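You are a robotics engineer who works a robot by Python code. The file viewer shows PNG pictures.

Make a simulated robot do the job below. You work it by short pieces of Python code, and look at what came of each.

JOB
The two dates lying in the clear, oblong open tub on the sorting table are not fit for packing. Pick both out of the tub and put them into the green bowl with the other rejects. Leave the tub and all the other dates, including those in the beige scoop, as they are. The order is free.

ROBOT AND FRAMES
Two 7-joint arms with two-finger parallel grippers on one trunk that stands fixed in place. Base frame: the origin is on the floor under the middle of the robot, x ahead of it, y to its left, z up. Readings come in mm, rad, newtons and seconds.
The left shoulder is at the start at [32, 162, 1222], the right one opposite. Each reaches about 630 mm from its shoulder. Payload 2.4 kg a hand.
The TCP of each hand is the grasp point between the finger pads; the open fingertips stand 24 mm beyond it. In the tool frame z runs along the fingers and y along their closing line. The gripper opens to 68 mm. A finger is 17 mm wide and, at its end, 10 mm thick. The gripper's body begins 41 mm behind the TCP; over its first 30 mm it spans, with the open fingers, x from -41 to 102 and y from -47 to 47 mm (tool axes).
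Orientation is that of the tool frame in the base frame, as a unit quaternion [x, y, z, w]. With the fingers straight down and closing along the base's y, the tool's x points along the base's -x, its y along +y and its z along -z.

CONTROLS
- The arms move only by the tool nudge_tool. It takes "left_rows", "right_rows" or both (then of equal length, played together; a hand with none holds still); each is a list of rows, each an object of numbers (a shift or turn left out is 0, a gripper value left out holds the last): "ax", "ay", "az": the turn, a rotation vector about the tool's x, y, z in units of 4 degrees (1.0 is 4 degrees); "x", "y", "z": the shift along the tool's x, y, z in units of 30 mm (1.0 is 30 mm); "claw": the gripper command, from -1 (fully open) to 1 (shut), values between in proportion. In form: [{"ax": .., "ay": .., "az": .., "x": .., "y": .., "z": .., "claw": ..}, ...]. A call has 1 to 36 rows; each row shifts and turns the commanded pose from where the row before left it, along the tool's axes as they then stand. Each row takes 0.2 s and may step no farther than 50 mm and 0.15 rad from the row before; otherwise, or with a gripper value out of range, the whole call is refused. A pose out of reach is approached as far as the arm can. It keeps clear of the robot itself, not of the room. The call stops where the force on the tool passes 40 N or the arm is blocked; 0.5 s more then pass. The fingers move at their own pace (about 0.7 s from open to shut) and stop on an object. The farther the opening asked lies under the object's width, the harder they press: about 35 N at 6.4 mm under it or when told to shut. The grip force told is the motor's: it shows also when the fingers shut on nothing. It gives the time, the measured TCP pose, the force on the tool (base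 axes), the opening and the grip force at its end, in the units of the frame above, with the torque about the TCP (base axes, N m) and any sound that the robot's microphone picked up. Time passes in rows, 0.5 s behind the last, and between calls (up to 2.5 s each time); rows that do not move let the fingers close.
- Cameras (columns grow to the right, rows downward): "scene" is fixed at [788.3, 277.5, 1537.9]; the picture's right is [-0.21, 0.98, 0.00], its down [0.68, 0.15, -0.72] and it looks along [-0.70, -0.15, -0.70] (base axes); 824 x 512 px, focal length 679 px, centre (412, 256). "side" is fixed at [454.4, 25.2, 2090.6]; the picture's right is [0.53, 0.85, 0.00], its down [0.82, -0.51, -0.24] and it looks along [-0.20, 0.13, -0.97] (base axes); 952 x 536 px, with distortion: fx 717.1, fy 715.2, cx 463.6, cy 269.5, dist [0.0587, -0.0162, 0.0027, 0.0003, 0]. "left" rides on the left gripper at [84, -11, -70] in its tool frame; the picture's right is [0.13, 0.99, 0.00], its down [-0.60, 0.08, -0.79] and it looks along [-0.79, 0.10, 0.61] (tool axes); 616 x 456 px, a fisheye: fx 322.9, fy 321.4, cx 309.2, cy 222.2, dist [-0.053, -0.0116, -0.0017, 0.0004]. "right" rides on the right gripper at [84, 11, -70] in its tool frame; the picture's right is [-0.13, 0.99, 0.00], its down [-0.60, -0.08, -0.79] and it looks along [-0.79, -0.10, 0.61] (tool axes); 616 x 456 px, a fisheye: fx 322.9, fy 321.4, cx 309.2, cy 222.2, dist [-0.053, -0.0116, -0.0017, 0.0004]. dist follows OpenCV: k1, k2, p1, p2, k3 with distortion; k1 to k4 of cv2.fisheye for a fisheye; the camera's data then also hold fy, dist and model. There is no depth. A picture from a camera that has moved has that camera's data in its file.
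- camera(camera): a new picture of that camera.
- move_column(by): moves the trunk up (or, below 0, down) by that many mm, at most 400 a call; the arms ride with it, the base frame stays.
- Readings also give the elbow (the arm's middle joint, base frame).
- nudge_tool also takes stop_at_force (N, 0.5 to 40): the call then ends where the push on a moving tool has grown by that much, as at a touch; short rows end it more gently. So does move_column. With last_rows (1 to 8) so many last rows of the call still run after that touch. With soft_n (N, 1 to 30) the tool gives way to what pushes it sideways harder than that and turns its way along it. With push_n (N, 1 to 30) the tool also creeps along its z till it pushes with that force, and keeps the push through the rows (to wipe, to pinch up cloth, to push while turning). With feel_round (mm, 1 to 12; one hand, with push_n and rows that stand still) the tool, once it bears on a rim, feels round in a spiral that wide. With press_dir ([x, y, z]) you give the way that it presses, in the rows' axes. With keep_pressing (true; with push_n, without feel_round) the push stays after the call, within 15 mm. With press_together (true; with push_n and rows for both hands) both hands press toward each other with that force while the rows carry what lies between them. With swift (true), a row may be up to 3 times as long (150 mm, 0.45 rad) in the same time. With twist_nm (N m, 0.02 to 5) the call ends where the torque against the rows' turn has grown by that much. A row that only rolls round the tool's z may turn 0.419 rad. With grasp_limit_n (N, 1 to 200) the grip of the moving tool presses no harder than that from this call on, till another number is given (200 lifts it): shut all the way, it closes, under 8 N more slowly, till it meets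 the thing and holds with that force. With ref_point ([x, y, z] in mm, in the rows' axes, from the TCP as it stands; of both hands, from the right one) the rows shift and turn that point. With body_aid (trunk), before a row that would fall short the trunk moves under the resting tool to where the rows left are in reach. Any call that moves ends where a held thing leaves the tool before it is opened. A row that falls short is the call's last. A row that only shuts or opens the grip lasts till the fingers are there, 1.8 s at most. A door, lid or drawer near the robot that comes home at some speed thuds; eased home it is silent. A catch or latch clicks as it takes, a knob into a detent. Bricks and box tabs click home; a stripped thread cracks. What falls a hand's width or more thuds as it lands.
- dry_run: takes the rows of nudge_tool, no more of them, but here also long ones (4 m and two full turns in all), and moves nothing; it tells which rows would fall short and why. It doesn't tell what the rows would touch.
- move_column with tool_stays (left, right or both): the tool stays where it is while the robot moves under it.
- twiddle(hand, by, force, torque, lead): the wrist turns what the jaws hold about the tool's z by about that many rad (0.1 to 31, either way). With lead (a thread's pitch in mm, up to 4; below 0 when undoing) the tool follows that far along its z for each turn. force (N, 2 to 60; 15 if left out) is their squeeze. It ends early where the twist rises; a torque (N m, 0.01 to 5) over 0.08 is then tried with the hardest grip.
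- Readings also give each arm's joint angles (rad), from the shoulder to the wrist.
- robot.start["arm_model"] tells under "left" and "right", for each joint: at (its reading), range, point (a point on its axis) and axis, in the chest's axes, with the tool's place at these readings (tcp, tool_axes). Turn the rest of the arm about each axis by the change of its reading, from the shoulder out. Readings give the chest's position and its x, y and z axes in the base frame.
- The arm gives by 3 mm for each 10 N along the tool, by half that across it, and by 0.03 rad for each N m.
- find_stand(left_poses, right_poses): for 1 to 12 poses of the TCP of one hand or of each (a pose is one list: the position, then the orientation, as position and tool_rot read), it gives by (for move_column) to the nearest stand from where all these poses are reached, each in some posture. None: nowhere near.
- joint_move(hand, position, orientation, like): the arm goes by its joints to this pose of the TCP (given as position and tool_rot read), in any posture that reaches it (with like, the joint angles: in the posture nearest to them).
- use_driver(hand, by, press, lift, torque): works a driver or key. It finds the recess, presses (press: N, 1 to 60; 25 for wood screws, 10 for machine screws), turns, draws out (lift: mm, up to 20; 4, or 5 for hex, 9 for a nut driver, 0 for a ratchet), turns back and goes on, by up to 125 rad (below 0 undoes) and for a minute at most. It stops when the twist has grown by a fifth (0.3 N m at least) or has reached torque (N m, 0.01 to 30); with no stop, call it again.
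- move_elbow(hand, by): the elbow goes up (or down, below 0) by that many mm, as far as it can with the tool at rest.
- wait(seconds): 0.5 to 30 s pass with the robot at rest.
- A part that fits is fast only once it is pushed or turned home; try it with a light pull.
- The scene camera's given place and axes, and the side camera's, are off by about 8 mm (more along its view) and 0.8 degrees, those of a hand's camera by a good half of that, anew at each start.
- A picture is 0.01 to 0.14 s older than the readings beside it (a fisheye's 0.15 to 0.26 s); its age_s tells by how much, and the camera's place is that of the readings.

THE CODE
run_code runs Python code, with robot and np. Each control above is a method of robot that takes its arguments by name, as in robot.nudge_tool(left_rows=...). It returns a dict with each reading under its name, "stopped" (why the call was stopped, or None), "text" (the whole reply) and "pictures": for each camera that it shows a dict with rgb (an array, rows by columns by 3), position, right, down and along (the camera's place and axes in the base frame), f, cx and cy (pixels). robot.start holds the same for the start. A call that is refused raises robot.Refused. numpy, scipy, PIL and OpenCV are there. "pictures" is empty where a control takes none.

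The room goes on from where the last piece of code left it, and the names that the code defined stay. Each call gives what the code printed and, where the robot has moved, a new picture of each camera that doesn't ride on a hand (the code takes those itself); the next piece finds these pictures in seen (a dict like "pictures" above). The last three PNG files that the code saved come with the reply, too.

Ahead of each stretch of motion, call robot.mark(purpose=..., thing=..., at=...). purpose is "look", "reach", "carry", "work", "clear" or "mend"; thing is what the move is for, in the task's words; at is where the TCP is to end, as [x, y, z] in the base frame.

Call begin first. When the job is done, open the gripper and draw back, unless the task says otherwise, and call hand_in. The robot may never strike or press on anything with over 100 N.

Request:
begin()

```text
The code runs in /workdir/runs/start0.
t: 0.0
left_position: [263.9, 319.1, 1219.6]
left_tool_rot: [0.0, 1.0, 0.0, -0.001]
left_wrist_force: [0.8, 0.9, 0.3]
left_torque: [-0.03, -0.01, -0.01]
left_opening: 68.1
left_finger_force: 0.1
left_joint angles: [0.11, 2.021, 0.286, 1.848, 2.105, -1.751, 0.379]
left_elbow: [52.5, 372.8, 1336.1]
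right_position: [379.0, -7.1, 1176.9]
right_tool_rot: [0.001, 1.0, -0.001, -0.001]
right_wrist_force: [0.7, 0.3, 0.2]
right_torque: [-0.02, 0.0, 0.0]
right_opening: 68.3
right_finger_force: 0.1
right_joint angles: [1.78, 0.213, -1.285, 1.332, -1.491, 1.915, -1.986]
right_elbow: [266.7, -188.2, 1267.7]
trunk travel left (down, up): [-436.0, 414.0]
chest position: [16.5, 2.7, 1223.0]
chest axes: [[0.9986, -0.0001, -0.0534], [0.0, 1.0, -0.002], [0.0534, 0.002, 0.9986]]
at 0 s; pictures: scene, side
```

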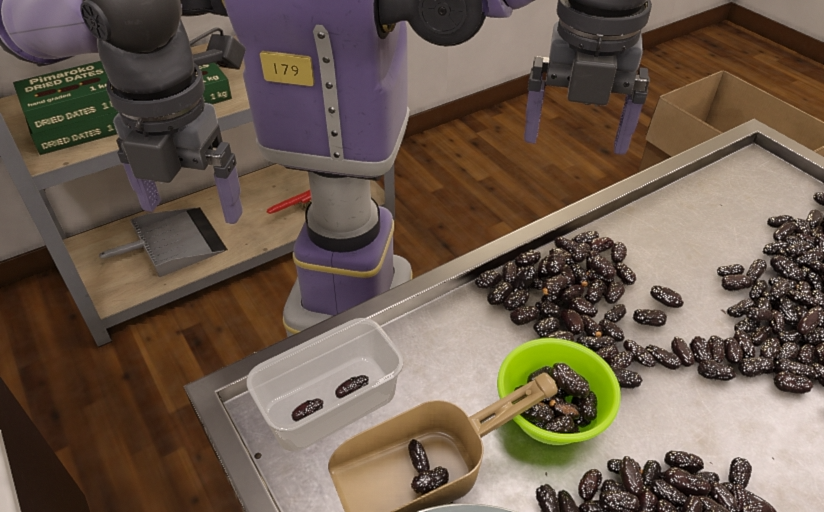

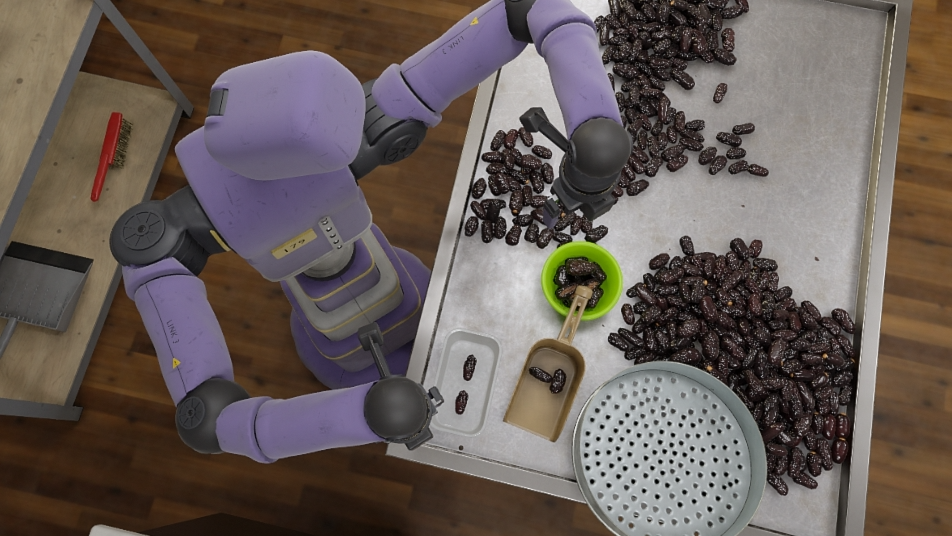

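```python
import numpy as np, cv2
from PIL import Image
S=robot.start
print(S.keys())
for k,v in S['pictures'].items():
    print(k,{a:(b if a!='rgb' else b.shape) for a,b in v.items()})
print(S['arm_model'])
sc=S['pictures']['scene']; sd=S['pictures']['side']
def crop(p,box,s,name):
    im=Image.fromarray(np.asarray(p['rgb']).astype(np.uint8)).crop(box)
    im=im.resize((int(im.width*s),int(im.height*s)),Image.LANCZOS); im.save(name)
crop(sc,(220,290,660,512),3,'a.png')
crop(sd,(400,220,680,470),4,'b.png')
r=robot.camera(camera='right'); pr=r['pictures']['right']
print({a:(b if a!='rgb' else b.shape) for a,b in pr.items()})
crop(pr,(0,0,616,456),2,'c.png')
```

```text
dict_keys(['stopped', 'text', 't', 'left_position', 'left_tool_rot', 'left_wrist_force', 'left_torque', 'left_opening', 'left_finger_force', 'left_joint angles', 'left_elbow', 'right_position', 'right_tool_rot', 'right_wrist_force', 'right_torque', 'right_opening', 'right_finger_force', 'right_joint angles', 'right_elbow', 'trunk travel left (down, up)', 'chest position', 'chest axes', 'pictures', 'arm_model'])
scene {'position': array([ 788.3,  277.5, 1537.9]), 'right': array([-0.2137,  0.9769,  0.    ]), 'down': array([ 0.6799,  0.1487, -0.7181]), 'along': array([-0.7015, -0.1534, -0.696 ]), 'f': 678.7, 'cx': 412.0, 'cy': 256.0, 'age_s': 0.023, 'rgb': (512, 824, 3)}
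right {'position': array([ 296.5,    4.4, 1246.9]), 'right': array([ 1.296e-01,  9.916e-01, -9.000e-04]), 'down': array([ 0.6041, -0.0782,  0.7931]), 'along': array([ 0.7863, -0.1033, -0.6091]), 'f': 322.9, 'cx': 309.2, 'cy': 222.2, 'fy': 321.4, 'dist': array([-0.053 , -0.0116, -0.0017,  0.0004]), 'model': 'fisheye', 'age_s': 0.184, 'rgb': (456, 616, 3)}
left {'position': array([ 181.3,  308.4, 1289.1]), 'right': array([-0.1293,  0.9916, -0.0011]), 'down': array([0.6047, 0.0798, 0.7924]), 'along': array([ 0.7858,  0.1018, -0.61  ]), 'f': 322.9, 'cx': 309.2, 'cy': 222.2, 'fy': 321.4, 'dist': array([-0.053 , -0.0116, -0.0017,  0.0004]), 'model': 'fisheye', 'age_s': 0.179, 'rgb': (456, 616, 3)}
side {'position': array([ 454.4,   25.2, 2090.6]), 'right': array([0.5287, 0.8488, 0.    ]), 'down': array([ 0.8239, -0.5132, -0.2405]), 'along': array([-0.2041,  0.1271, -0.9707]), 'f': 717.1, 'cx': 463.6, 'cy': 269.5, 'fy': 715.2, 'dist': array([ 0.0587, -0.0162,  0.0027,  0.0003,  0.    ]), 'model': 'radial', 'age_s': 0.022, 'rgb': (536, 952, 3)}
{'left': {'at': [0.1103, 2.02109, 0.28536, 1.84743, 2.10522, -1.75022, 0.37821], 'range': [[-1.15192, 2.96706], [-0.40143, 2.56563], [-2.56563, 2.56563], [0.03491, 2.51327], [-2.86234, 2.86234], [-2.00713, 2.00713], [-3.00197, 3.00197]], 'point': [[14.9, 98.7, 0.3], [14.9, 159.8, 0.5], [11.3, 224.4, 31.6], [27.2, 371.8, 113.8], [96.4, 367.8, 143.5], [231.9, 313.1, 177.8], [235.0, 313.3, 122.9]], 'axis': [[0.0001, -1.0, -0.002], [0.9935, -0.0001, 0.1141], [0.0498, -0.8994, -0.4342], [0.3783, 0.4193, -0.8253], [-0.9028, 0.3642, -0.2288], [-0.3688, -0.9292, -0.0241], [-0.0566, -0.0034, 0.9984]], 'slides': [False, False, False, False, False, False, False], 'tcp': [241.3, 313.7, 12.1], 'tool_axes': [[-0.9984, 0.0003, -0.0566], [0.0001, 1.0, 0.0034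], [0.0566, 0.0034, -0.9984]]}, 'right': {'at': [1.77989, 0.21258, -1.28386, 1.33169, -1.49121, 1.91532, -1.98601], 'range': [[-1.15192, 2.96706], [-0.40143, 2.56563], [-2.56563, 2.56563], [0.03491, 2.51327], [-2.86234, 2.86234], [-2.00713, 2.00713], [-3.00197, 3.00197]], 'point': [[14.9, -103.5, -0.1], [14.9, -164.6, -0.2], [83.5, -179.8, 14.6], [247.1, -190.6, 57.6], [296.0, -141.0, 86.4], [350.0, -11.9, 140.6], [353.1, -11.7, 85.7]], 'axis': [[0.0001, -1.0, -0.002], [0.2116, 0.0019, -0.9773], [0.9554, -0.2112, 0.2065], [-0.2613, -0.2785, 0.9242], [0.36, 0.8602, 0.3611], [-0.9135, 0.4036, -0.0506], [0.0565, 0.0027, -0.9984]], 'slides': [False, False, False, False, False, False, False], 'tcp': [359.4, -11.4, -25.1], 'tool_axes': [[-0.9984, 0.0003, -0.0565], [0.0001, 1.0, 0.0027], [0.0565, 0.0027, -0.9984]]}}
{'position': array([ 296.5,    4.4, 1246.9]), 'right': array([ 1.296e-01,  9.916e-01, -9.000e-04]), 'down': array([ 0.6041, -0.0782,  0.7931]), 'along': array([ 0.7863, -0.1033, -0.6091]), 'f': 322.9, 'cx': 309.2, 'cy': 222.2, 'fy': 321.4, 'dist': array([-0.053 , -0.0116, -0.0017,  0.0004]), 'model': 'fisheye', 'age_s': 0.184, 'rgb': (456, 616, 3)}
at 0 s; pictures: a.png, b.png, c.png
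```

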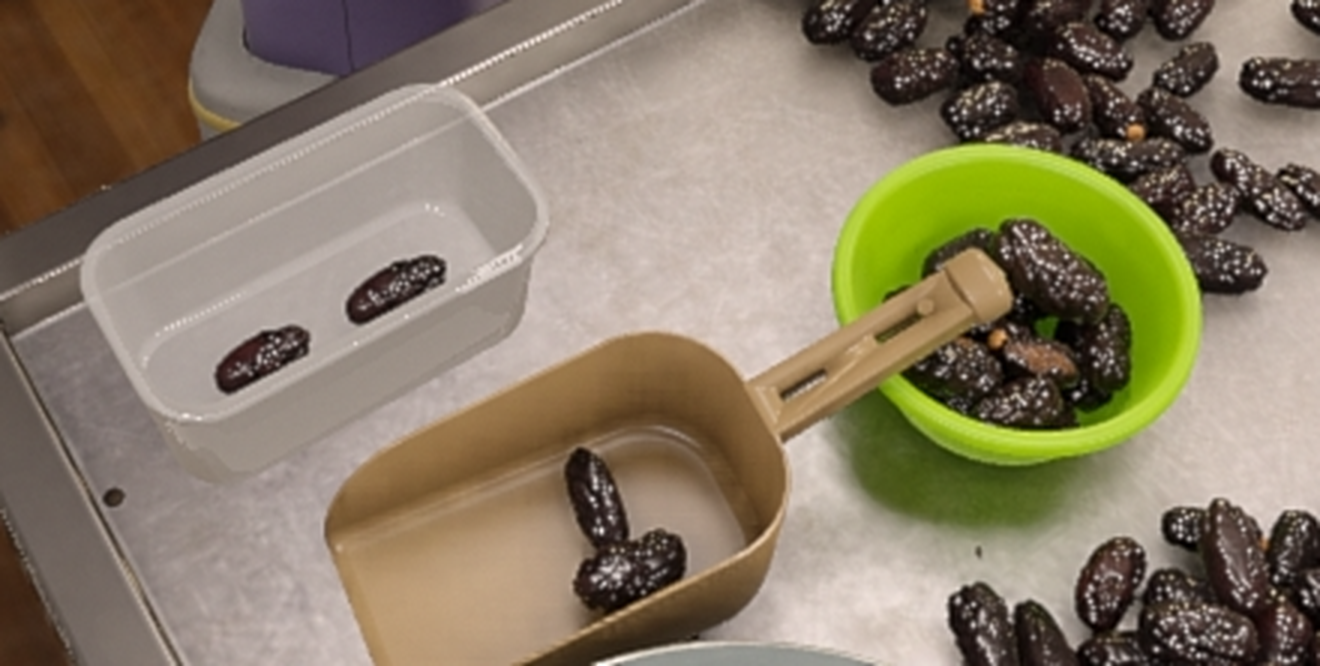

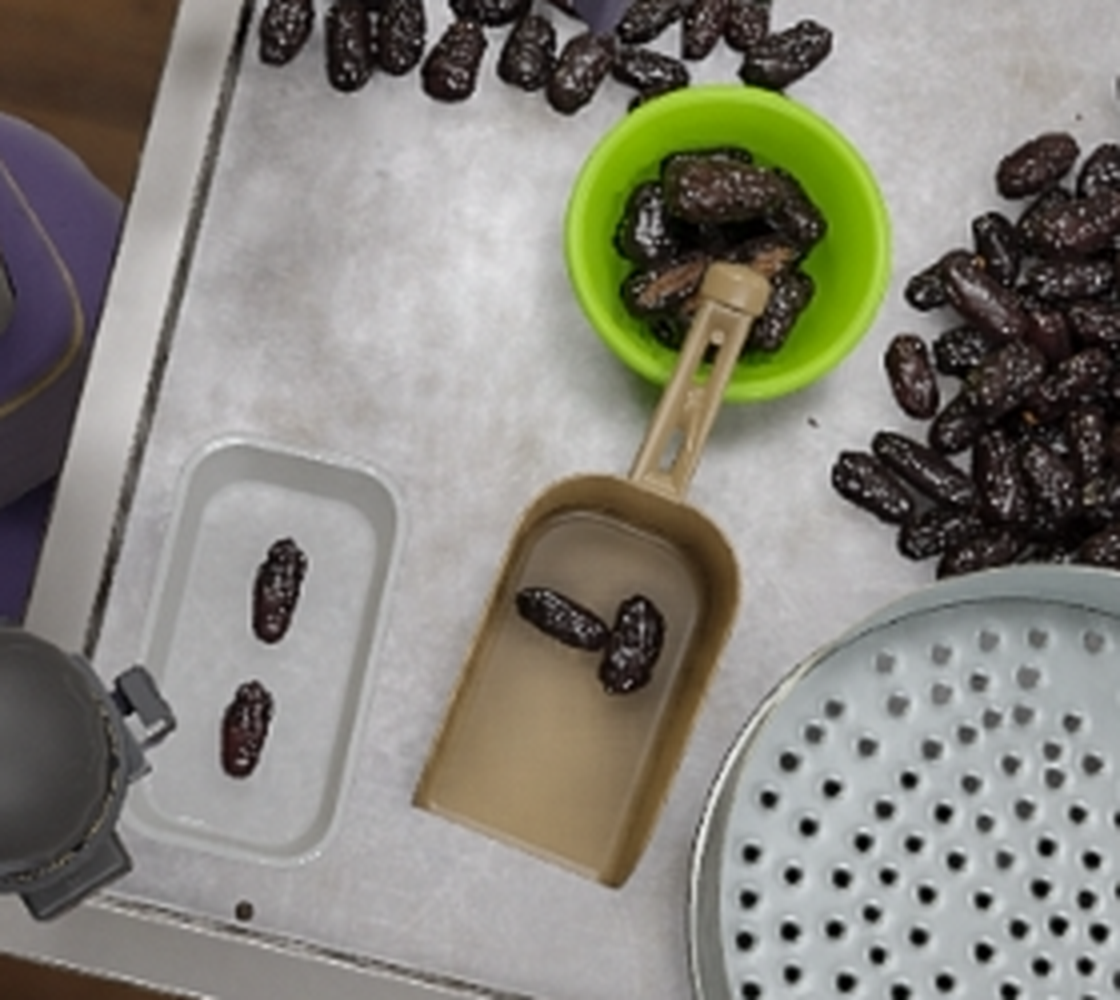

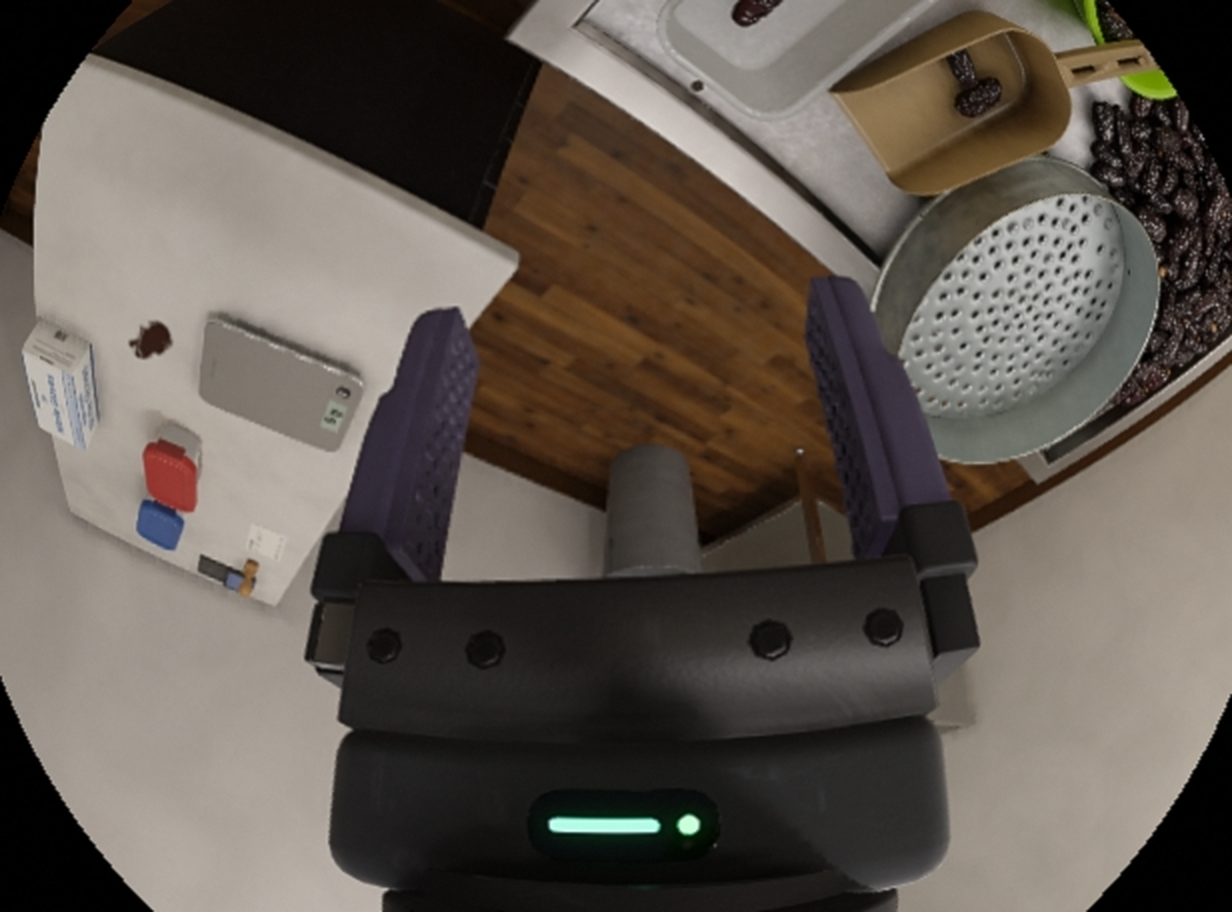

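```python
from scipy.spatial.transform import Rotation as Rot
def ray(p,uv):
    f=p['f']; fy=p.get('fy',f)
    K=np.array([[f,0,p['cx']],[0,fy,p['cy']],[0,0,1.]])
    pt=np.array([[uv]],float)
    m=p.get('model')
    if m=='fisheye': n=cv2.fisheye.undistortPoints(pt,K,np.array(p['dist']))[0,0]
    elif m: n=cv2.undistortPoints(pt,K,np.array(p['dist']))[0,0]
    else: n=np.array([(uv[0]-p['cx'])/f,(uv[1]-p['cy'])/f])
    d=n[0]*p['right']+n[1]*p['down']+p['along']
    return np.array(p['position'],float),d/np.linalg.norm(d)
def proj(p,X):
    X=np.atleast_2d(np.array(X,float))-p['position']
    c=np.stack([X@p['right'],X@p['down'],X@p['along']],1)
    f=p['f']; fy=p.get('fy',f)
    K=np.array([[f,0,p['cx']],[0,fy,p['cy']],[0,0,1.]])
    m=p.get('model')
    if m=='fisheye': return cv2.fisheye.projectPoints(c[None],np.zeros(3),np.zeros(3),K,np.array(p['dist']))[0][0]
    return cv2.projectPoints(c,np.zeros(3),np.zeros(3),K,np.array(p['dist']) if m else np.zeros(5))[0][:,0]
def tri(*obs):
    A=np.zeros((3,3));b=np.zeros(3);rs=[ray(p,uv) for p,uv in obs]
    for o,d in rs:
        M=np.eye(3)-np.outer(d,d);A+=M;b+=M@o
    X=np.linalg.solve(A,b)
    return X.round(1),[round(float(np.linalg.norm(np.cross(X-o,d))),1) for o,d in rs]
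def onz(p,uv,z):
    o,d=ray(p,uv); return (o+d*(z-o[2])/d[2]).round(1)
A_=lambda u,v:(220+u/3-.5,290+v/3-.5)
B_=lambda u,v:(400+u/4-.5,220+v/4-.5)
C_=lambda u,v:(u/2-.5,v/2-.5)
print('dateA',tri((sc,A_(262,358)),(sd,B_(247,728))))
print('dateB',tri((sc,A_(395,289)),(sd,B_(279,590))))
print('dot',tri((sc,A_(114,497)),(sd,B_(244,910))),tri((sc,A_(114,497)),(sd,B_(244,910)),(pr,C_(697,86))))
print('scoop corner',tri((sc,A_(328,540)),(sd,B_(417,803))),tri((sc,A_(328,540)),(sd,B_(417,803)),(pr,C_(833,93))))
print('handle end',tri((sc,A_(978,285)),(sd,B_(735,290))))
print('bowl centre',tri((sc,A_(1017,298)),(sd,B_(728,243))))
print('big date in bowl',tri((sc,A_(1052,268)),(sd,B_(725,188))))
print('table corner',tri((sc,(184,386)),(sd,(386,455))),tri((sc,(184,386)),(sd,(386,455)),(pr,C_(507,38))))
print('scoop dates',tri((sc,A_(596,500)),(sd,B_(562,620)),(pr,C_(962,68))),tri((sc,A_(630,570)),(sd,B_(632,644)),(pr,C_(978,97))))
pl=S['pictures']['left']; crop(pl,(0,0,616,456),2,'c.png')
```

```text
dateA (array([387.6,  63.5, 868.4]), [2.7, 2.7])
dateB (array([346.3, 105. , 869.1]), [2.3, 2.3])
dot (array([448.7,  24.2, 854.3]), [3.6, 3.6]) (array([446.4,  27.3, 851.7]), [1.5, 7.4, 7.8])
scoop corner (array([450.6, 108.4, 859.7]), [3.2, 3.2]) (array([449.2, 112.6, 862.9]), [1.4, 7.8, 9.0])
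handle end (array([347.8, 323.7, 940.6]), [1.9, 1.9])
bowl centre (array([326.5, 341. , 908.2]), [1.8, 1.8])
big date in bowl (array([305.4, 354.3, 902.4]), [1.1, 1.1])
table corner (array([394.6, -85.1, 876.8]), [4.0, 4.0]) (array([391.1, -82.6, 869.5]), [3.6, 8.5, 9.4])
scoop dates (array([418.3, 203. , 872.3]), [1.3, 6.3, 6.4]) (array([441. , 221.2, 868.8]), [0.8, 5.4, 6.2])
at 0 s; pictures: c.png
```

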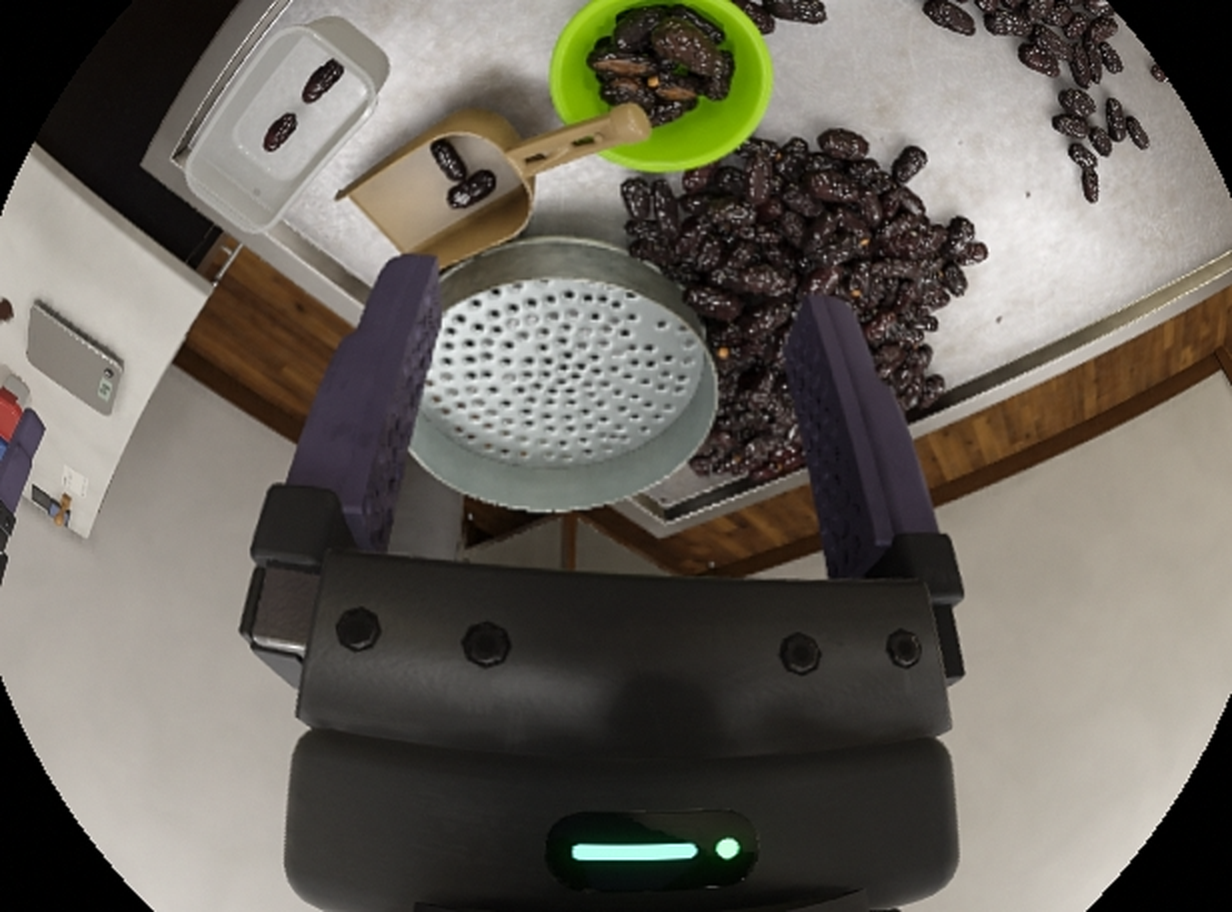

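```python
crop(sc,(235,305,415,465),6,'a.png')
crop(sd,(420,315,530,460),7,'b.png')
crop(pl,(60,0,280,140),6,'c.png')
```

```text
at 0 s; pictures: a.png, b.png, c.png
```

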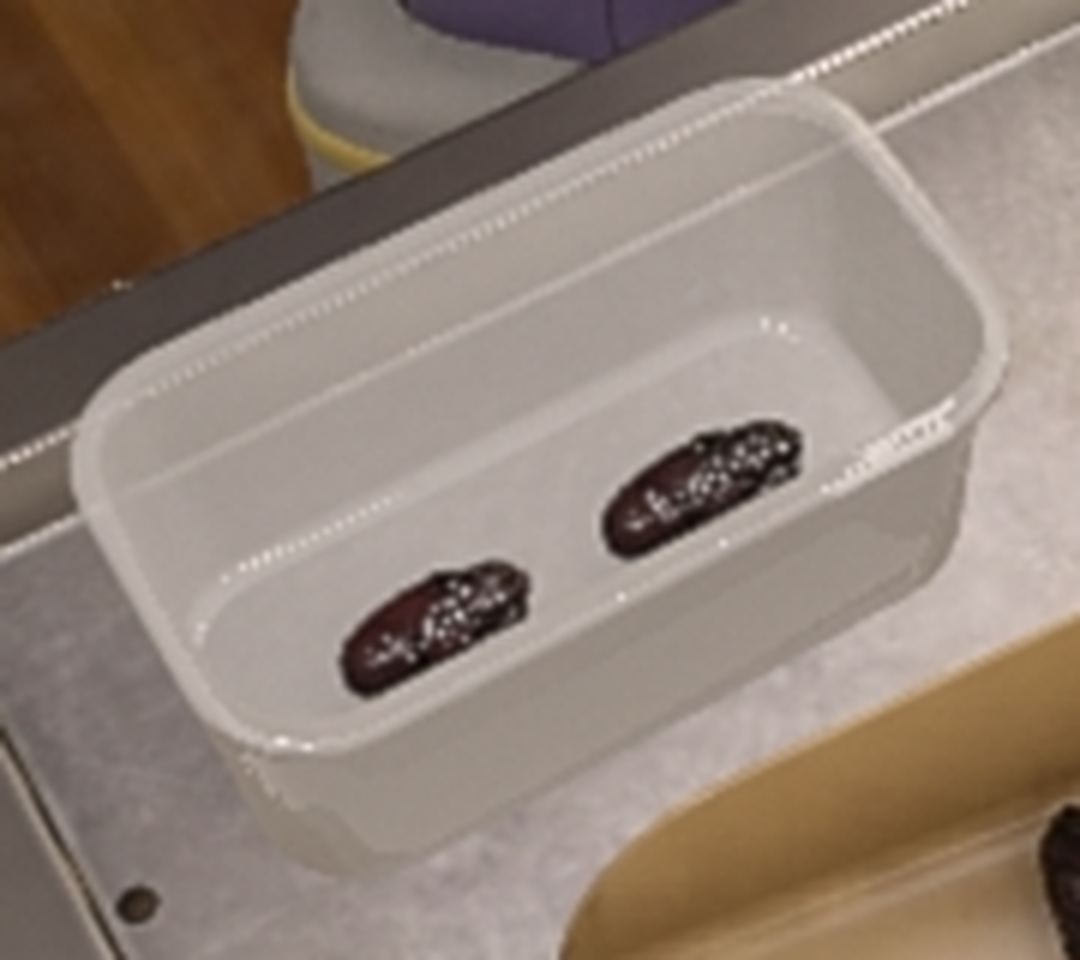

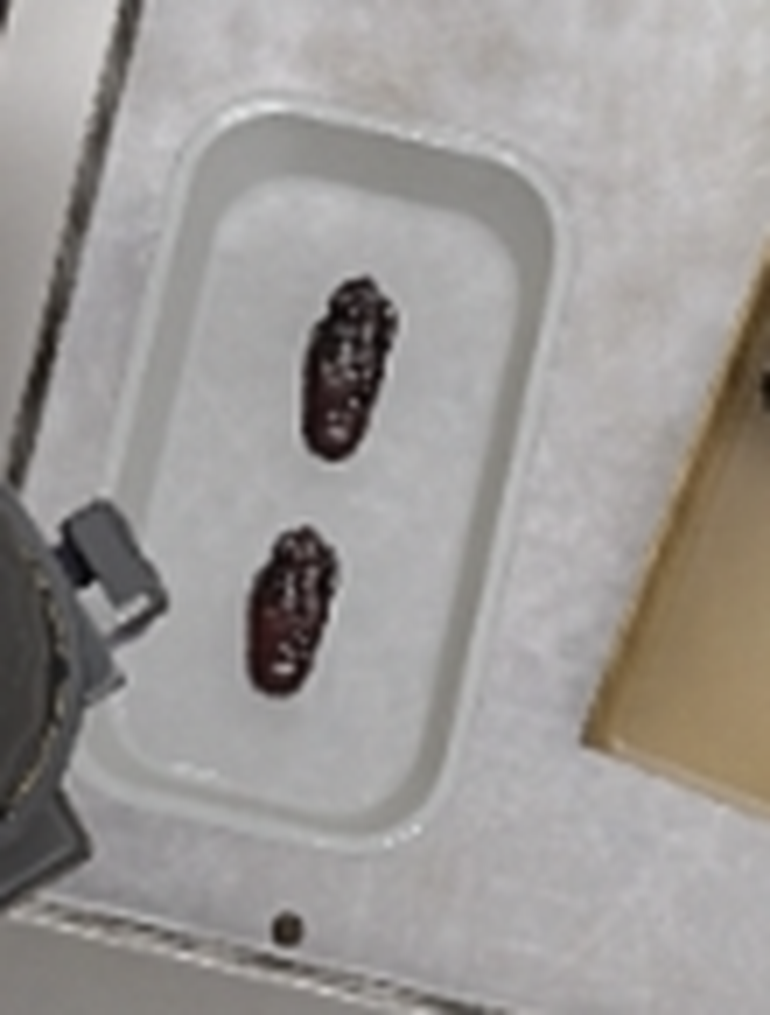

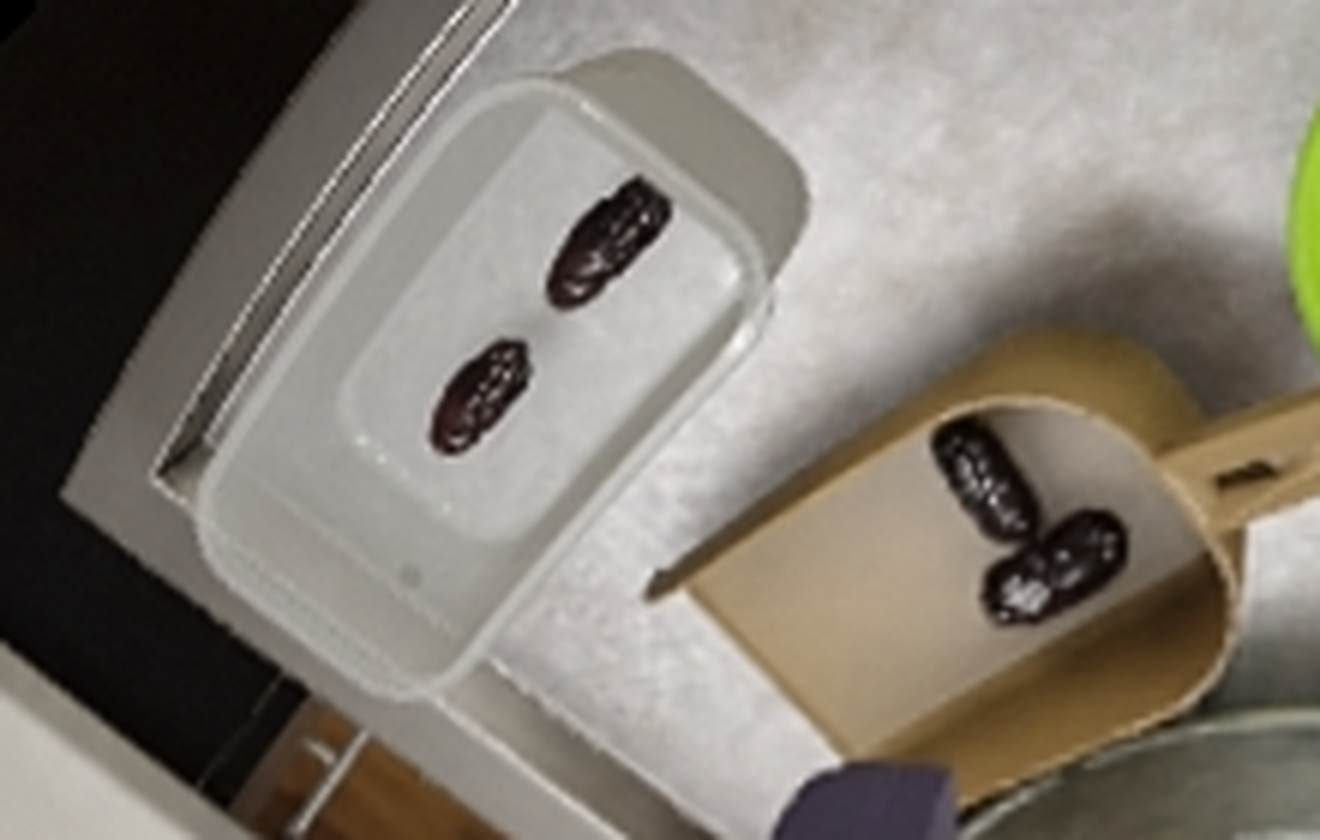

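```python
from scipy.optimize import least_squares
a6=lambda u,v:(235+u/6-.5,305+v/6-.5)
b7=lambda u,v:(420+u/7-.5,315+v/7-.5)
c6=lambda u,v:(60+u/6-.5,v/6-.5)
cams={'sc':sc,'sd':sd,'pl':pl,'pr':pr}
obs={
'A':{'sc':a6(435,628),'sd':b7(292,612),'pl':c6(480,397)},
'B':{'sc':a6(703,487),'sd':b7(348,369),'pl':c6(609,242)},
'dot':{'sc':a6(137,905),'sd':b7(287,929),'pl':c6(411,575),'pr':C_(697,86)},
'tc':{'sc':(184,386),'sd':(386,455),'pl':c6(60,495),'pr':C_(507,38)},
's1':{'sc':A_(596,500),'sd':B_(562,620),'pl':c6(985,480)},
's2':{'sc':A_(630,570),'sd':B_(632,644),'pl':c6(1055,567),'pr':C_(978,97)},
'he':{'sc':A_(978,285),'sd':B_(735,290),'pl':C_(630,122)},
'seed':{'sc':A_(997,340),'pl':C_(654,82)},
}
def adj(p,x):
    q=dict(p);R=Rot.from_rotvec(x[3:]).as_matrix()
    q['position']=p['position']+x[:3]
    for k in('right','down','along'):q[k]=R@p[k]
    return q
def BA(cams,obs):
    cn=list(cams);pn=list(obs)
    X0=np.concatenate([np.zeros(6*len(cn))]+[tri(*[(cams[c],uv) for c,uv in obs[n].items()])[0] for n in pn])
    def res(x):
        r=[];cs={}
        for i,c in enumerate(cn):
            d=x[6*i:6*i+6];cs[c]=adj(cams[c],d)
            s=1 if c in('sc','sd') else .55
            r+=list(d[:3]/(5*s))+list(d[3:]/(0.009*s))
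        for j,n in enumerate(pn):
            X=x[6*len(cn)+3*j:][:3]
            for c,uv in obs[n].items(): r+=list((proj(cs[c],X)[0]-uv)/0.7)
        return np.array(r)
    s=least_squares(res,X0,x_scale='jac')
    x=s.x
    print('cost',s.cost)
    for i,c in enumerate(cn):print(c,x[6*i:6*i+3].round(1),np.degrees(x[6*i+3:6*i+6]).round(2))
    P={n:x[6*len(cn)+3*j:][:3] for j,n in enumerate(pn)}
    for n in P:print(n,P[n].round(1))
    return {c:adj(cams[c],x[6*i:6*i+6]) for i,c in enumerate(cn)},P
cs,P=BA(cams,obs)
rim={'sc':[a6(*q) for q in[(72,470),(100,385),(160,342),(400,228),(600,135),(740,75),(830,92),(900,160),(975,270),(1008,345),(985,410),(900,470),(650,605),(400,735),(300,757),(220,735),(150,635),(95,540)]],
'sd':[b7(*q) for q in[(270,93),(200,125),(168,190),(135,340),(400,115),(500,142),(555,185),(570,250),(540,410),(500,590),(460,760),(430,825),(360,850),(250,832),(130,800),(85,765)]],
'pl':[c6(*q) for q in[(540,73),(470,100),(400,190),(300,340),(215,460),(196,520),(225,595),(300,655),(400,700),(460,675),(600,520),(700,410),(770,310),(755,235),(680,160),(600,97)]]}
def rrect(pt,cx,cy,th,L,W,r):
    d=pt[:2]-[cx,cy];u=np.array([np.cos(th),np.sin(th)]);v=np.array([-u[1],u[0]])
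    q=np.abs([d@u,d@v])-[L/2-r,W/2-r]
    return np.linalg.norm(np.maximum(q,0))+min(max(q),0)-r
def onzf(p,uv,z):
    o,d=ray(p,uv); return (o+d*(z-o[2])/d[2])
f=lambda x:[rrect(onzf(cs[c],uv,x[6]),*x[:6]) for c in rim for uv in rim[c]]
s=least_squares(f,[365,85,2.35,170,100,20,920]);tub=s.x;print('tub',tub.round(2),np.degrees(tub[2]),np.std(s.fun))
brim={'sc':[A_(*q) for q in[(833,270),(870,190),(985,143),(1100,175),(1180,250),(1202,320),(1160,410),(1040,455),(940,425)]],
'sd':[B_(*q) for q in[(567,240),(610,135),(725,86),(840,128),(891,245),(850,350),(745,402),(640,375)]],
'pl':[C_(*q) for q in[(550,78),(575,15),(745,10),(774,75),(745,140),(665,172),(575,130)]]}
f=lambda x:[np.linalg.norm(onzf(cs[c],uv,x[2])[:2]-x[:2])-x[3] for c in brim for uv in brim[c]]
s=least_squares(f,[326,341,910,65]);bowl=s.x;print('bowl',bowl.round(1),np.std(s.fun))
for n,e in {'A':[(305,525),(275,698),(248,610),(333,625)],'B':[(365,277),(328,463),(302,365),(387,380)]}.items():
    q=[onzf(cs['sd'],b7(*k),P[n][2]) for k in e]
    d=q[0]-q[1];print(n,np.linalg.norm(d),np.degrees(np.arctan2(d[1],d[0])),np.linalg.norm(q[2]-q[3]))
```

```text
cost 7.445028204634365
sc [1.1 3.3 2.7] [ 0.22  0.05 -0.5 ]
sd [-2.5  1.9 -1.4] [ 0.41  0.41 -0.21]
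pl [ 2.7  0.4 -1.1] [ 0.18 -0.15  0.02]
pr [-2.3 -2.   0.7] [-0.2   0.18  0.26]
A [378.2  71.9 859.3]
B [336.  114.4 859.9]
dot [440.4  32.2 847.2]
tc [384.4 -77.3 869.9]
s1 [409.8 210.7 857.6]
s2 [435.  228.8 859. ]
he [336.9 336.  928.8]
seed [324.5 349.9 880. ]
tub [356.82  92.8    2.35 170.49  97.64  27.79 913.79] 134.843259758528 1.709244915379363
bowl [314.8 353.4 900.2  69.2] 1.1600525688264185
A 41.56575213175863 137.9124083328493 20.769529865271238
B 46.12032356064149 136.4656595365571 21.033691179215385
at 0 s; pictures: none, as the robot has not moved
```

```python
def ortho(p,c,half,z,s=4,grid=20):
    n=int(2*half*s)
    # picture: up = +x, left = +y
    xs=c[0]+half-(np.arange(n)+.5)/s; ys=c[1]+half-(np.arange(n)+.5)/s
    X=np.stack([np.repeat(xs,n),np.tile(ys,n),np.full(n*n,z)],1)
    uv=proj(p,X).reshape(n,n,2).astype(np.float32)
    im=cv2.remap(np.ascontiguousarray(p['rgb']).astype(np.uint8),uv[...,0],uv[...,1],cv2.INTER_CUBIC)
    im=(255*(im/255.)**0.7).astype(np.uint8)
    for x in range(int(np.ceil((c[0]-half)/grid)*grid),int(c[0]+half),grid):
        r=int((c[0]+half-x)*s);cv2.putText(im,str(x),(0,r),0,.45,(0,0,255),1)
        for y in range(int(np.ceil((c[1]-half)/grid)*grid),int(c[1]+half),grid):
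            k=int((c[1]+half-y)*s);cv2.drawMarker(im,(k,r),(0,200,255),0,7,1);cv2.putText(im,str(y),(k,12),0,.45,(0,0,255),1)
    return im
Image.fromarray(np.hstack([ortho(cs[c],bowl[:2],80,885,3.5) for c in('sd','pl','sc')])).save('a.png')
crop(pl,(265,0,400,100),8,'b.png')
crop(sc,(485,325,635,455),7,'c.png')
```

```text
at 0 s; pictures: a.png, b.png, c.png
```

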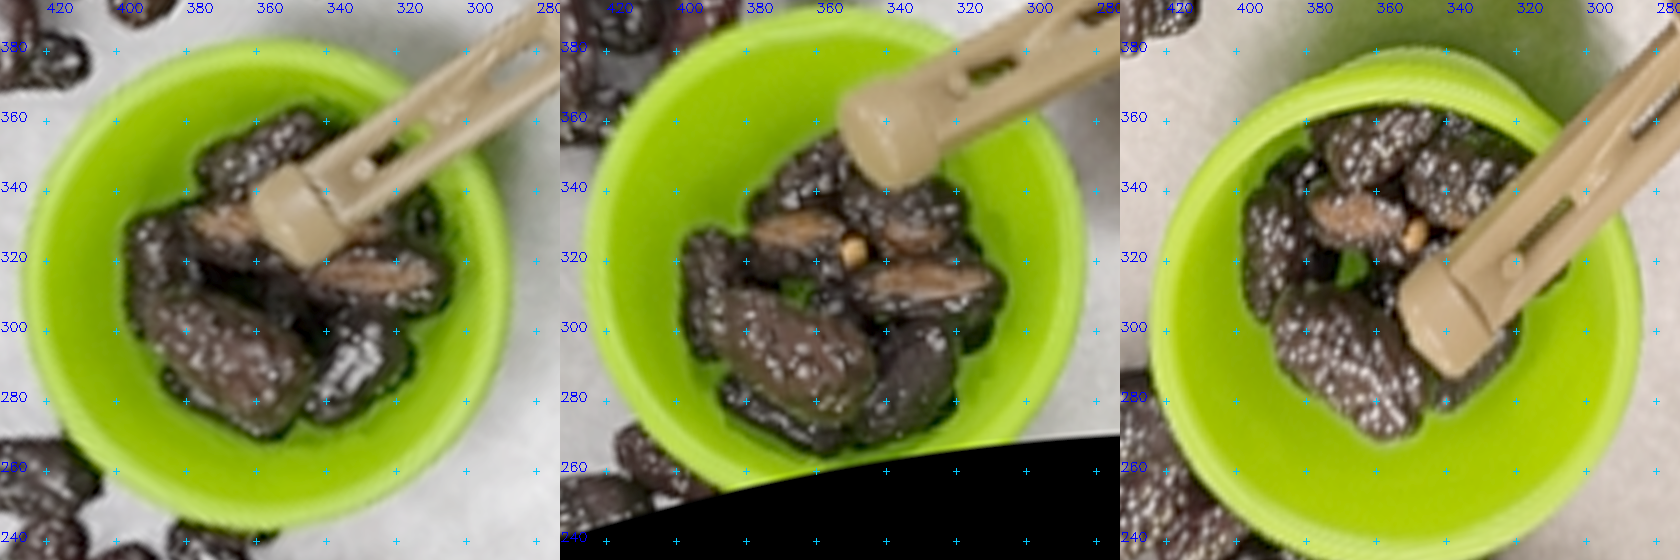

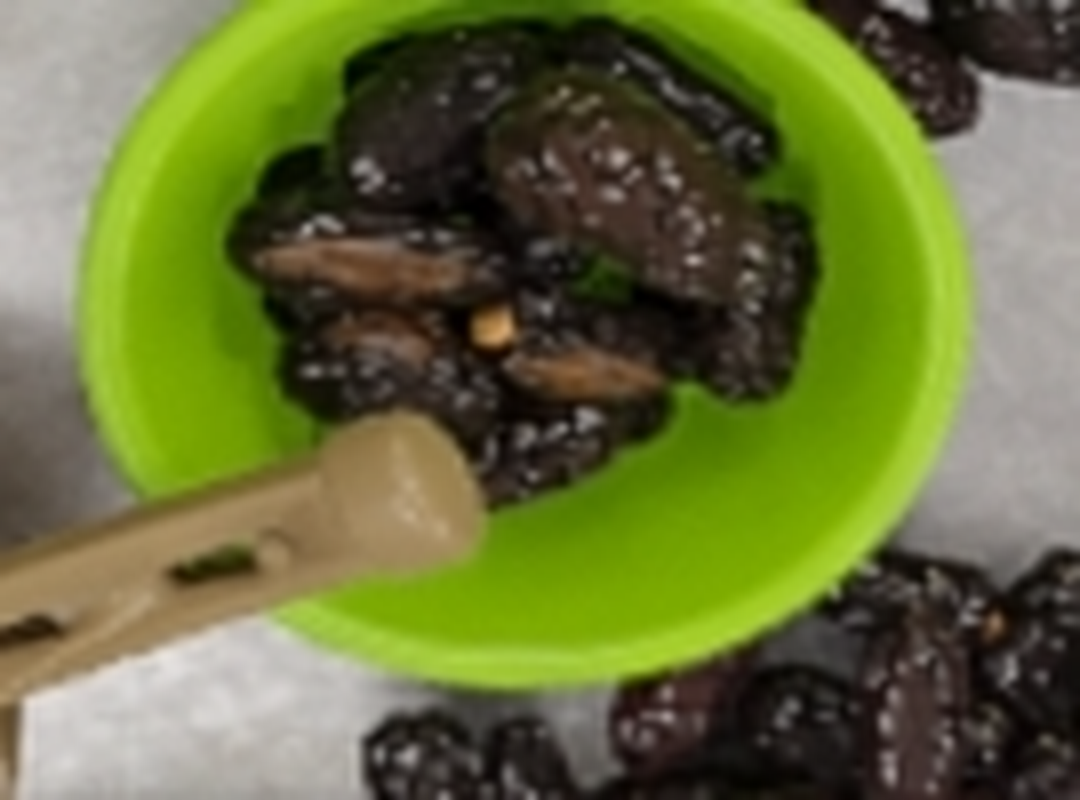

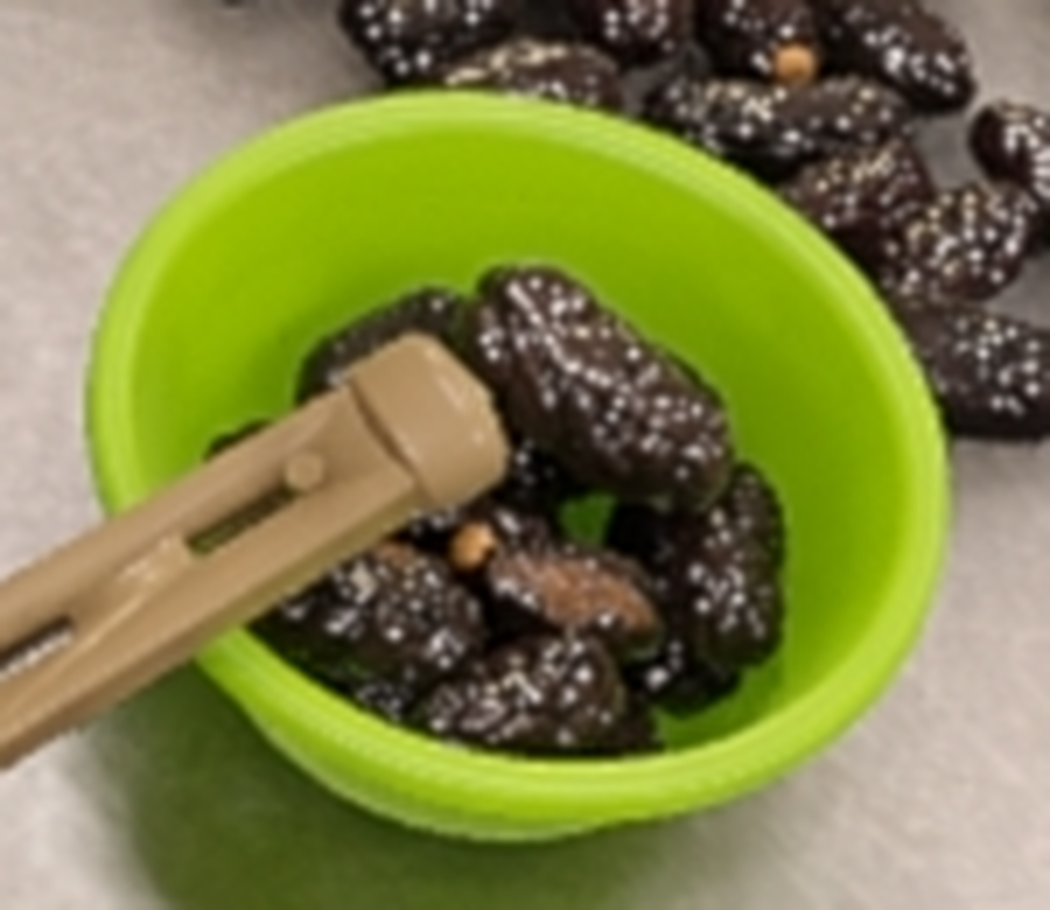

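```python
from scipy.spatial.transform import Slerp
from scipy.interpolate import splprep, splev
st={'r':robot.start}
def cur():
    r=st['r'];return np.array(r['left_position'],float),Rot.from_quat(r['left_tool_rot'])
def down(axdeg):
    a=np.radians(axdeg);x=np.array([np.cos(a),np.sin(a),0]);z=np.array([0,0,-1.])
    return Rot.from_matrix(np.stack([x,np.cross(z,x),z],1))
claw=lambda mm:float(np.clip(1-mm/34.,-1,1))
def torows(poses,p,R,claws=None):
    rows=[]
    for i,(q,Q) in enumerate(poses):
        d=R.inv().apply(np.array(q)-p)/30;w=np.degrees((R.inv()*Q).as_rotvec())/4
        row=dict(zip(('x','y','z','ax','ay','az'),map(float,[*d,*w])))
        if claws is not None and claws[i] is not None:row['claw']=claws[i]
        rows.append(row);p,R=np.array(q,float),Q
    return rows
def smooth(pts,blend):
    pts=[np.array(q,float) for q in pts];out=[pts[0]]
    for i in range(1,len(pts)-1):
        a,b,c=pts[i-1:i+2];la=np.linalg.norm(a-b);lc=np.linalg.norm(c-b)
        bl=blend[i-1] if hasattr(blend,'__len__') else blend
        s=b+(a-b)/la*min(bl,la*.5);e=b+(c-b)/lc*min(bl,lc*.5)
        for t in np.linspace(0,1,15):out.append((1-t)**2*s+2*t*(1-t)*b+t*t*e)
    out.append(pts[-1]);return np.array(out)
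def path(way,Q,n,blend=30,turn=(0,1)):
    p,R=cur();c=smooth([p]+list(way),blend)
    s=np.r_[0,np.cumsum(np.linalg.norm(np.diff(c,axis=0),axis=1))];s/=s[-1]
    t=np.arange(1,n+1)/n;u=.5-.5*np.cos(np.pi*t);u=.75*u+.25*t
    sl=Slerp([0,1],Rot.concatenate([R,Q]))
    return [(np.array([np.interp(k,s,c[:,j]) for j in range(3)]),sl(float(np.clip((k-turn[0])/(turn[1]-turn[0]),0,1)))) for k in u]
def go(poses,claws=None,**kw):
    p,R=cur();r=robot.nudge_tool(left_rows=torows(poses,p,R,claws),**kw);st['r']=r
    print(r['text']);return r
Q=down(137)
p,R=cur()
seq=[(336,114,965),(336,114,878),(336,114,975),(333,380,985),(333,380,915),(333,380,985),(365,85,965),(378,72,930),(378,72,878),(378,72,930),(355,95,970),(291,328,975),(291,328,915),(280,330,1030)]
print(robot.dry_run(left_rows=torows([(q,Q) for q in seq],p,R))['text'])
ps=path([(336,114,1010),(336,114,965)],Q,14,blend=60)
print(robot.dry_run(left_rows=torows(ps,p,R))['text'])
```

```text
left hand would fall short: row 1, 2, 3, 7, 8, 9, 10, 11 (row 1: joint 1, 2 at its end (1 is at the shoulder); short by 23.0 mm and 0.052 rad; another posture of the arm reaches the last pose; with body_aid the robot looks for a place from which the rows are in reach)
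left hand would fall short: row 12, 13, 14 (row 12: joint 1, 2 at its end (1 is at the shoulder); short by 7.0 mm and 0.017 rad; another posture of the arm reaches the last pose; with body_aid the robot looks for a place from which the rows are in reach)
at 0 s; pictures: scene, side
```

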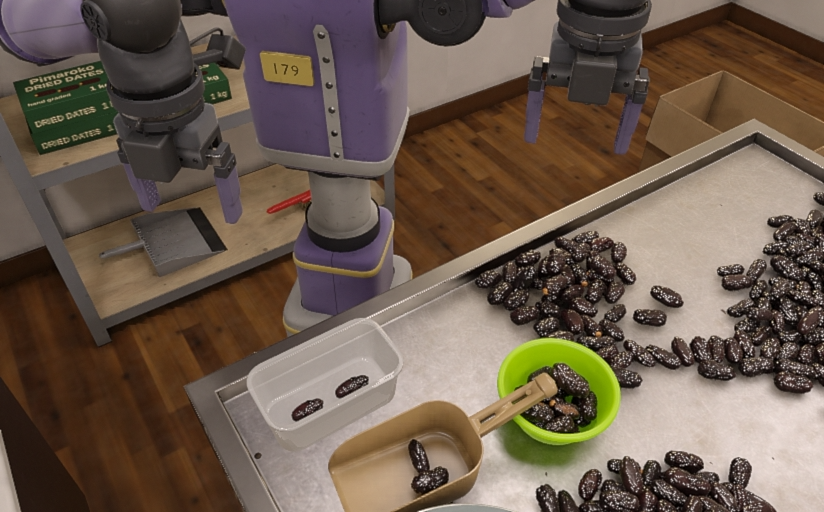

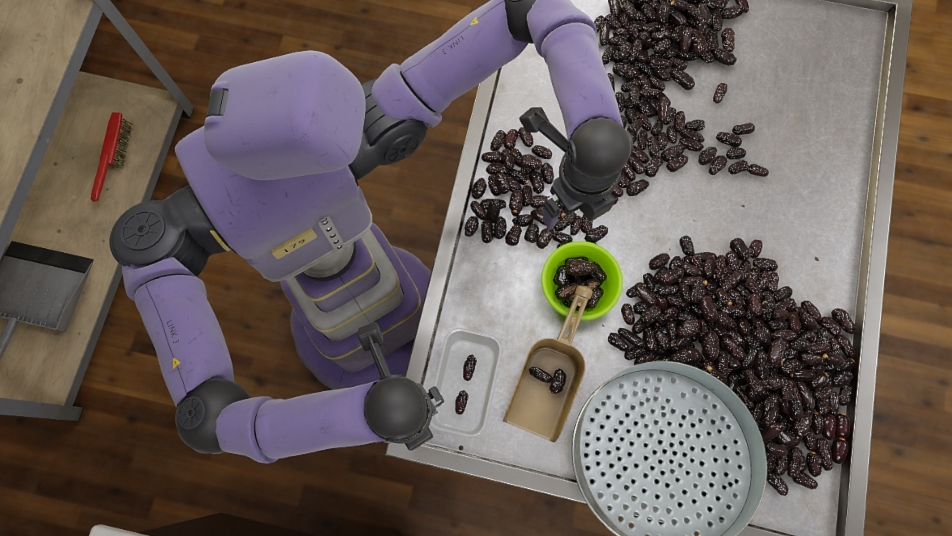

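```python
AM=robot.start['arm_model']['left']
def fk(q,rd=None,AM=AM):
    rd=rd or st['r']
    C=np.array(rd['chest axes']).T;c=np.array(rd['chest position'])
    R=np.eye(3);t=np.zeros(3);pts=[]
    for i in range(7):
        pt=np.array(AM['point'][i]);pts.append(c+C@(R@pt+t))
        Ri=Rot.from_rotvec(np.array(AM['axis'][i])*(q[i]-AM['at'][i])).as_matrix()
        t=R@(pt-Ri@pt)+t;R=R@Ri
    return c+C@(R@np.array(AM['tcp'])+t),C@R@np.array(AM['tool_axes']).T,np.array(pts)
q0=np.array(robot.start['left_joint angles'])
print(fk(q0))
lo,hi=np.array(AM['range']).T
def ik(p,Q,qi,w=0.0):
    def f(q):
        a,B,_=fk(q);return np.r_[(a-p)/100,Rot.from_matrix(B@Q.as_matrix().T).as_rotvec(),w*(q-qi)]
    s=least_squares(f,np.clip(qi,lo+.01,hi-.01),bounds=(lo,hi));return s.x,np.linalg.norm(s.fun[:6])
rng=np.random.default_rng(0)
sol=[]
for k in range(60):
    q,e=ik(np.array([336,114,965]),Q,q0+rng.normal(0,.9,7))
    if e<1e-3:sol.append(q)
sol.sort(key=lambda q:np.linalg.norm(q-q0))
for q in sol[:40]:print(q.round(2),round(np.linalg.norm(q-q0),2),fk(q)[2][3].round())
qq=lambda p:list(map(float,p))+list(map(float,Q.as_quat()))
print(robot.find_stand(left_poses=[qq(s) for s in seq[:12]])['text'])
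```

```text
(array([ 257.99016028,  316.33817887, 1221.56078726]), array([[-1.00002645e+00,  2.15735686e-04,  2.60105416e-03],
       [ 2.21691375e-04,  1.00000578e+00,  2.00236174e-03],
       [-2.60161123e-03,  1.99439876e-03, -1.00003221e+00]]), array([[  31.39516   ,  101.39911   , 1222.30652   ],
       [  31.40586321,  162.49951   , 1222.38403692],
       [  29.48133164,  227.16487589, 1253.49830653],
       [  49.76803015,  374.72783742, 1334.43421064],
       [ 120.45309515,  370.72317903, 1360.40758351],
       [ 257.55212596,  315.97012892, 1387.53207017],
       [ 257.68286004,  316.09328536, 1332.54296555]]))
[ 0.81  0.57 -0.87  1.83  0.95 -1.87  0.18] 2.31 [ 190.  274. 1079.]
[ 0.79  0.55 -0.85  1.83  0.93 -1.89  0.17] 2.31 [ 189.  271. 1076.]
[ 0.84  0.59 -0.92  1.83  0.98 -1.84  0.2 ] 2.31 [ 193.  278. 1086.]
[ 0.79  0.55 -0.85  1.83  0.93 -1.89  0.17] 2.31 [ 189.  271. 1076.]
[ 0.85  0.59 -0.94  1.83  0.99 -1.83  0.21] 2.31 [ 193.  279. 1087.]
[ 0.86  0.6  -0.95  1.83  1.   -1.83  0.21] 2.31 [ 194.  280. 1089.]
[ 0.91  0.63 -1.01  1.83  1.04 -1.78  0.24] 2.33 [ 197.  284. 1097.]
[ 0.92  0.63 -1.03  1.83  1.05 -1.78  0.24] 2.33 [ 198.  285. 1099.]
[ 0.92  0.63 -1.03  1.83  1.05 -1.77  0.25] 2.33 [ 198.  286. 1100.]
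[ 0.72  0.49 -0.74  1.83  0.85 -1.96  0.11] 2.34 [ 183.  260. 1063.]
[ 0.94  0.64 -1.06  1.83  1.07 -1.76  0.25] 2.34 [ 199.  287. 1103.]
[ 0.94  0.64 -1.06  1.83  1.07 -1.75  0.26] 2.34 [ 199.  287. 1103.]
[ 0.96  0.65 -1.08  1.83  1.08 -1.74  0.26] 2.35 [ 200.  288. 1106.]
[ 0.69  0.46 -0.7   1.83  0.81 -1.99  0.07] 2.36 [ 180.  255. 1057.]
[ 0.69  0.46 -0.69  1.83  0.81 -1.99  0.07] 2.36 [ 180.  254. 1057.]
[ 0.98  0.66 -1.12  1.83  1.1  -1.72  0.28] 2.37 [ 202.  290. 1110.]
[ 0.68  0.45 -0.68  1.83  0.79 -2.01  0.06] 2.37 [ 179.  252. 1055.]
[ 0.68  0.45 -0.67  1.83  0.79 -2.01  0.06] 2.37 [ 179.  252. 1055.]
[ 0.99  0.66 -1.13  1.83  1.11 -1.71  0.28] 2.37 [ 202.  291. 1112.]
[ 1.    0.66 -1.14  1.83  1.11 -1.71  0.28] 2.38 [ 203.  291. 1113.]
[ 1.01  0.67 -1.16  1.83  1.12 -1.69  0.29] 2.39 [ 204.  292. 1116.]
[ 1.02  0.67 -1.17  1.83  1.13 -1.68  0.29] 2.4 [ 204.  293. 1117.]
[ 1.03  0.68 -1.19  1.83  1.14 -1.68  0.3 ] 2.4 [ 205.  293. 1119.]
[ 1.04  0.68 -1.19  1.83  1.14 -1.67  0.3 ] 2.41 [ 205.  293. 1119.]
[ 1.04  0.68 -1.19  1.83  1.14 -1.67  0.3 ] 2.41 [ 205.  294. 1120.]
[ 1.09  0.69 -1.27  1.83  1.18 -1.63  0.32] 2.45 [ 208.  296. 1129.]
[ 1.11  0.7  -1.29  1.83  1.19 -1.61  0.32] 2.47 [ 209.  297. 1132.]
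[ 1.16  0.71 -1.36  1.83  1.22 -1.57  0.34] 2.52 [ 212.  298. 1140.]
[ 1.16  0.71 -1.36  1.83  1.22 -1.57  0.34] 2.52 [ 212.  298. 1140.]
[ 1.2   0.71 -1.4   1.83  1.24 -1.54  0.35] 2.56 [ 214.  299. 1145.]
[ 1.33  0.72 -1.58  1.83  1.31 -1.44  0.38] 2.72 [ 220.  301. 1166.]
by: -200.0
at 0 s; pictures: scene, side
```

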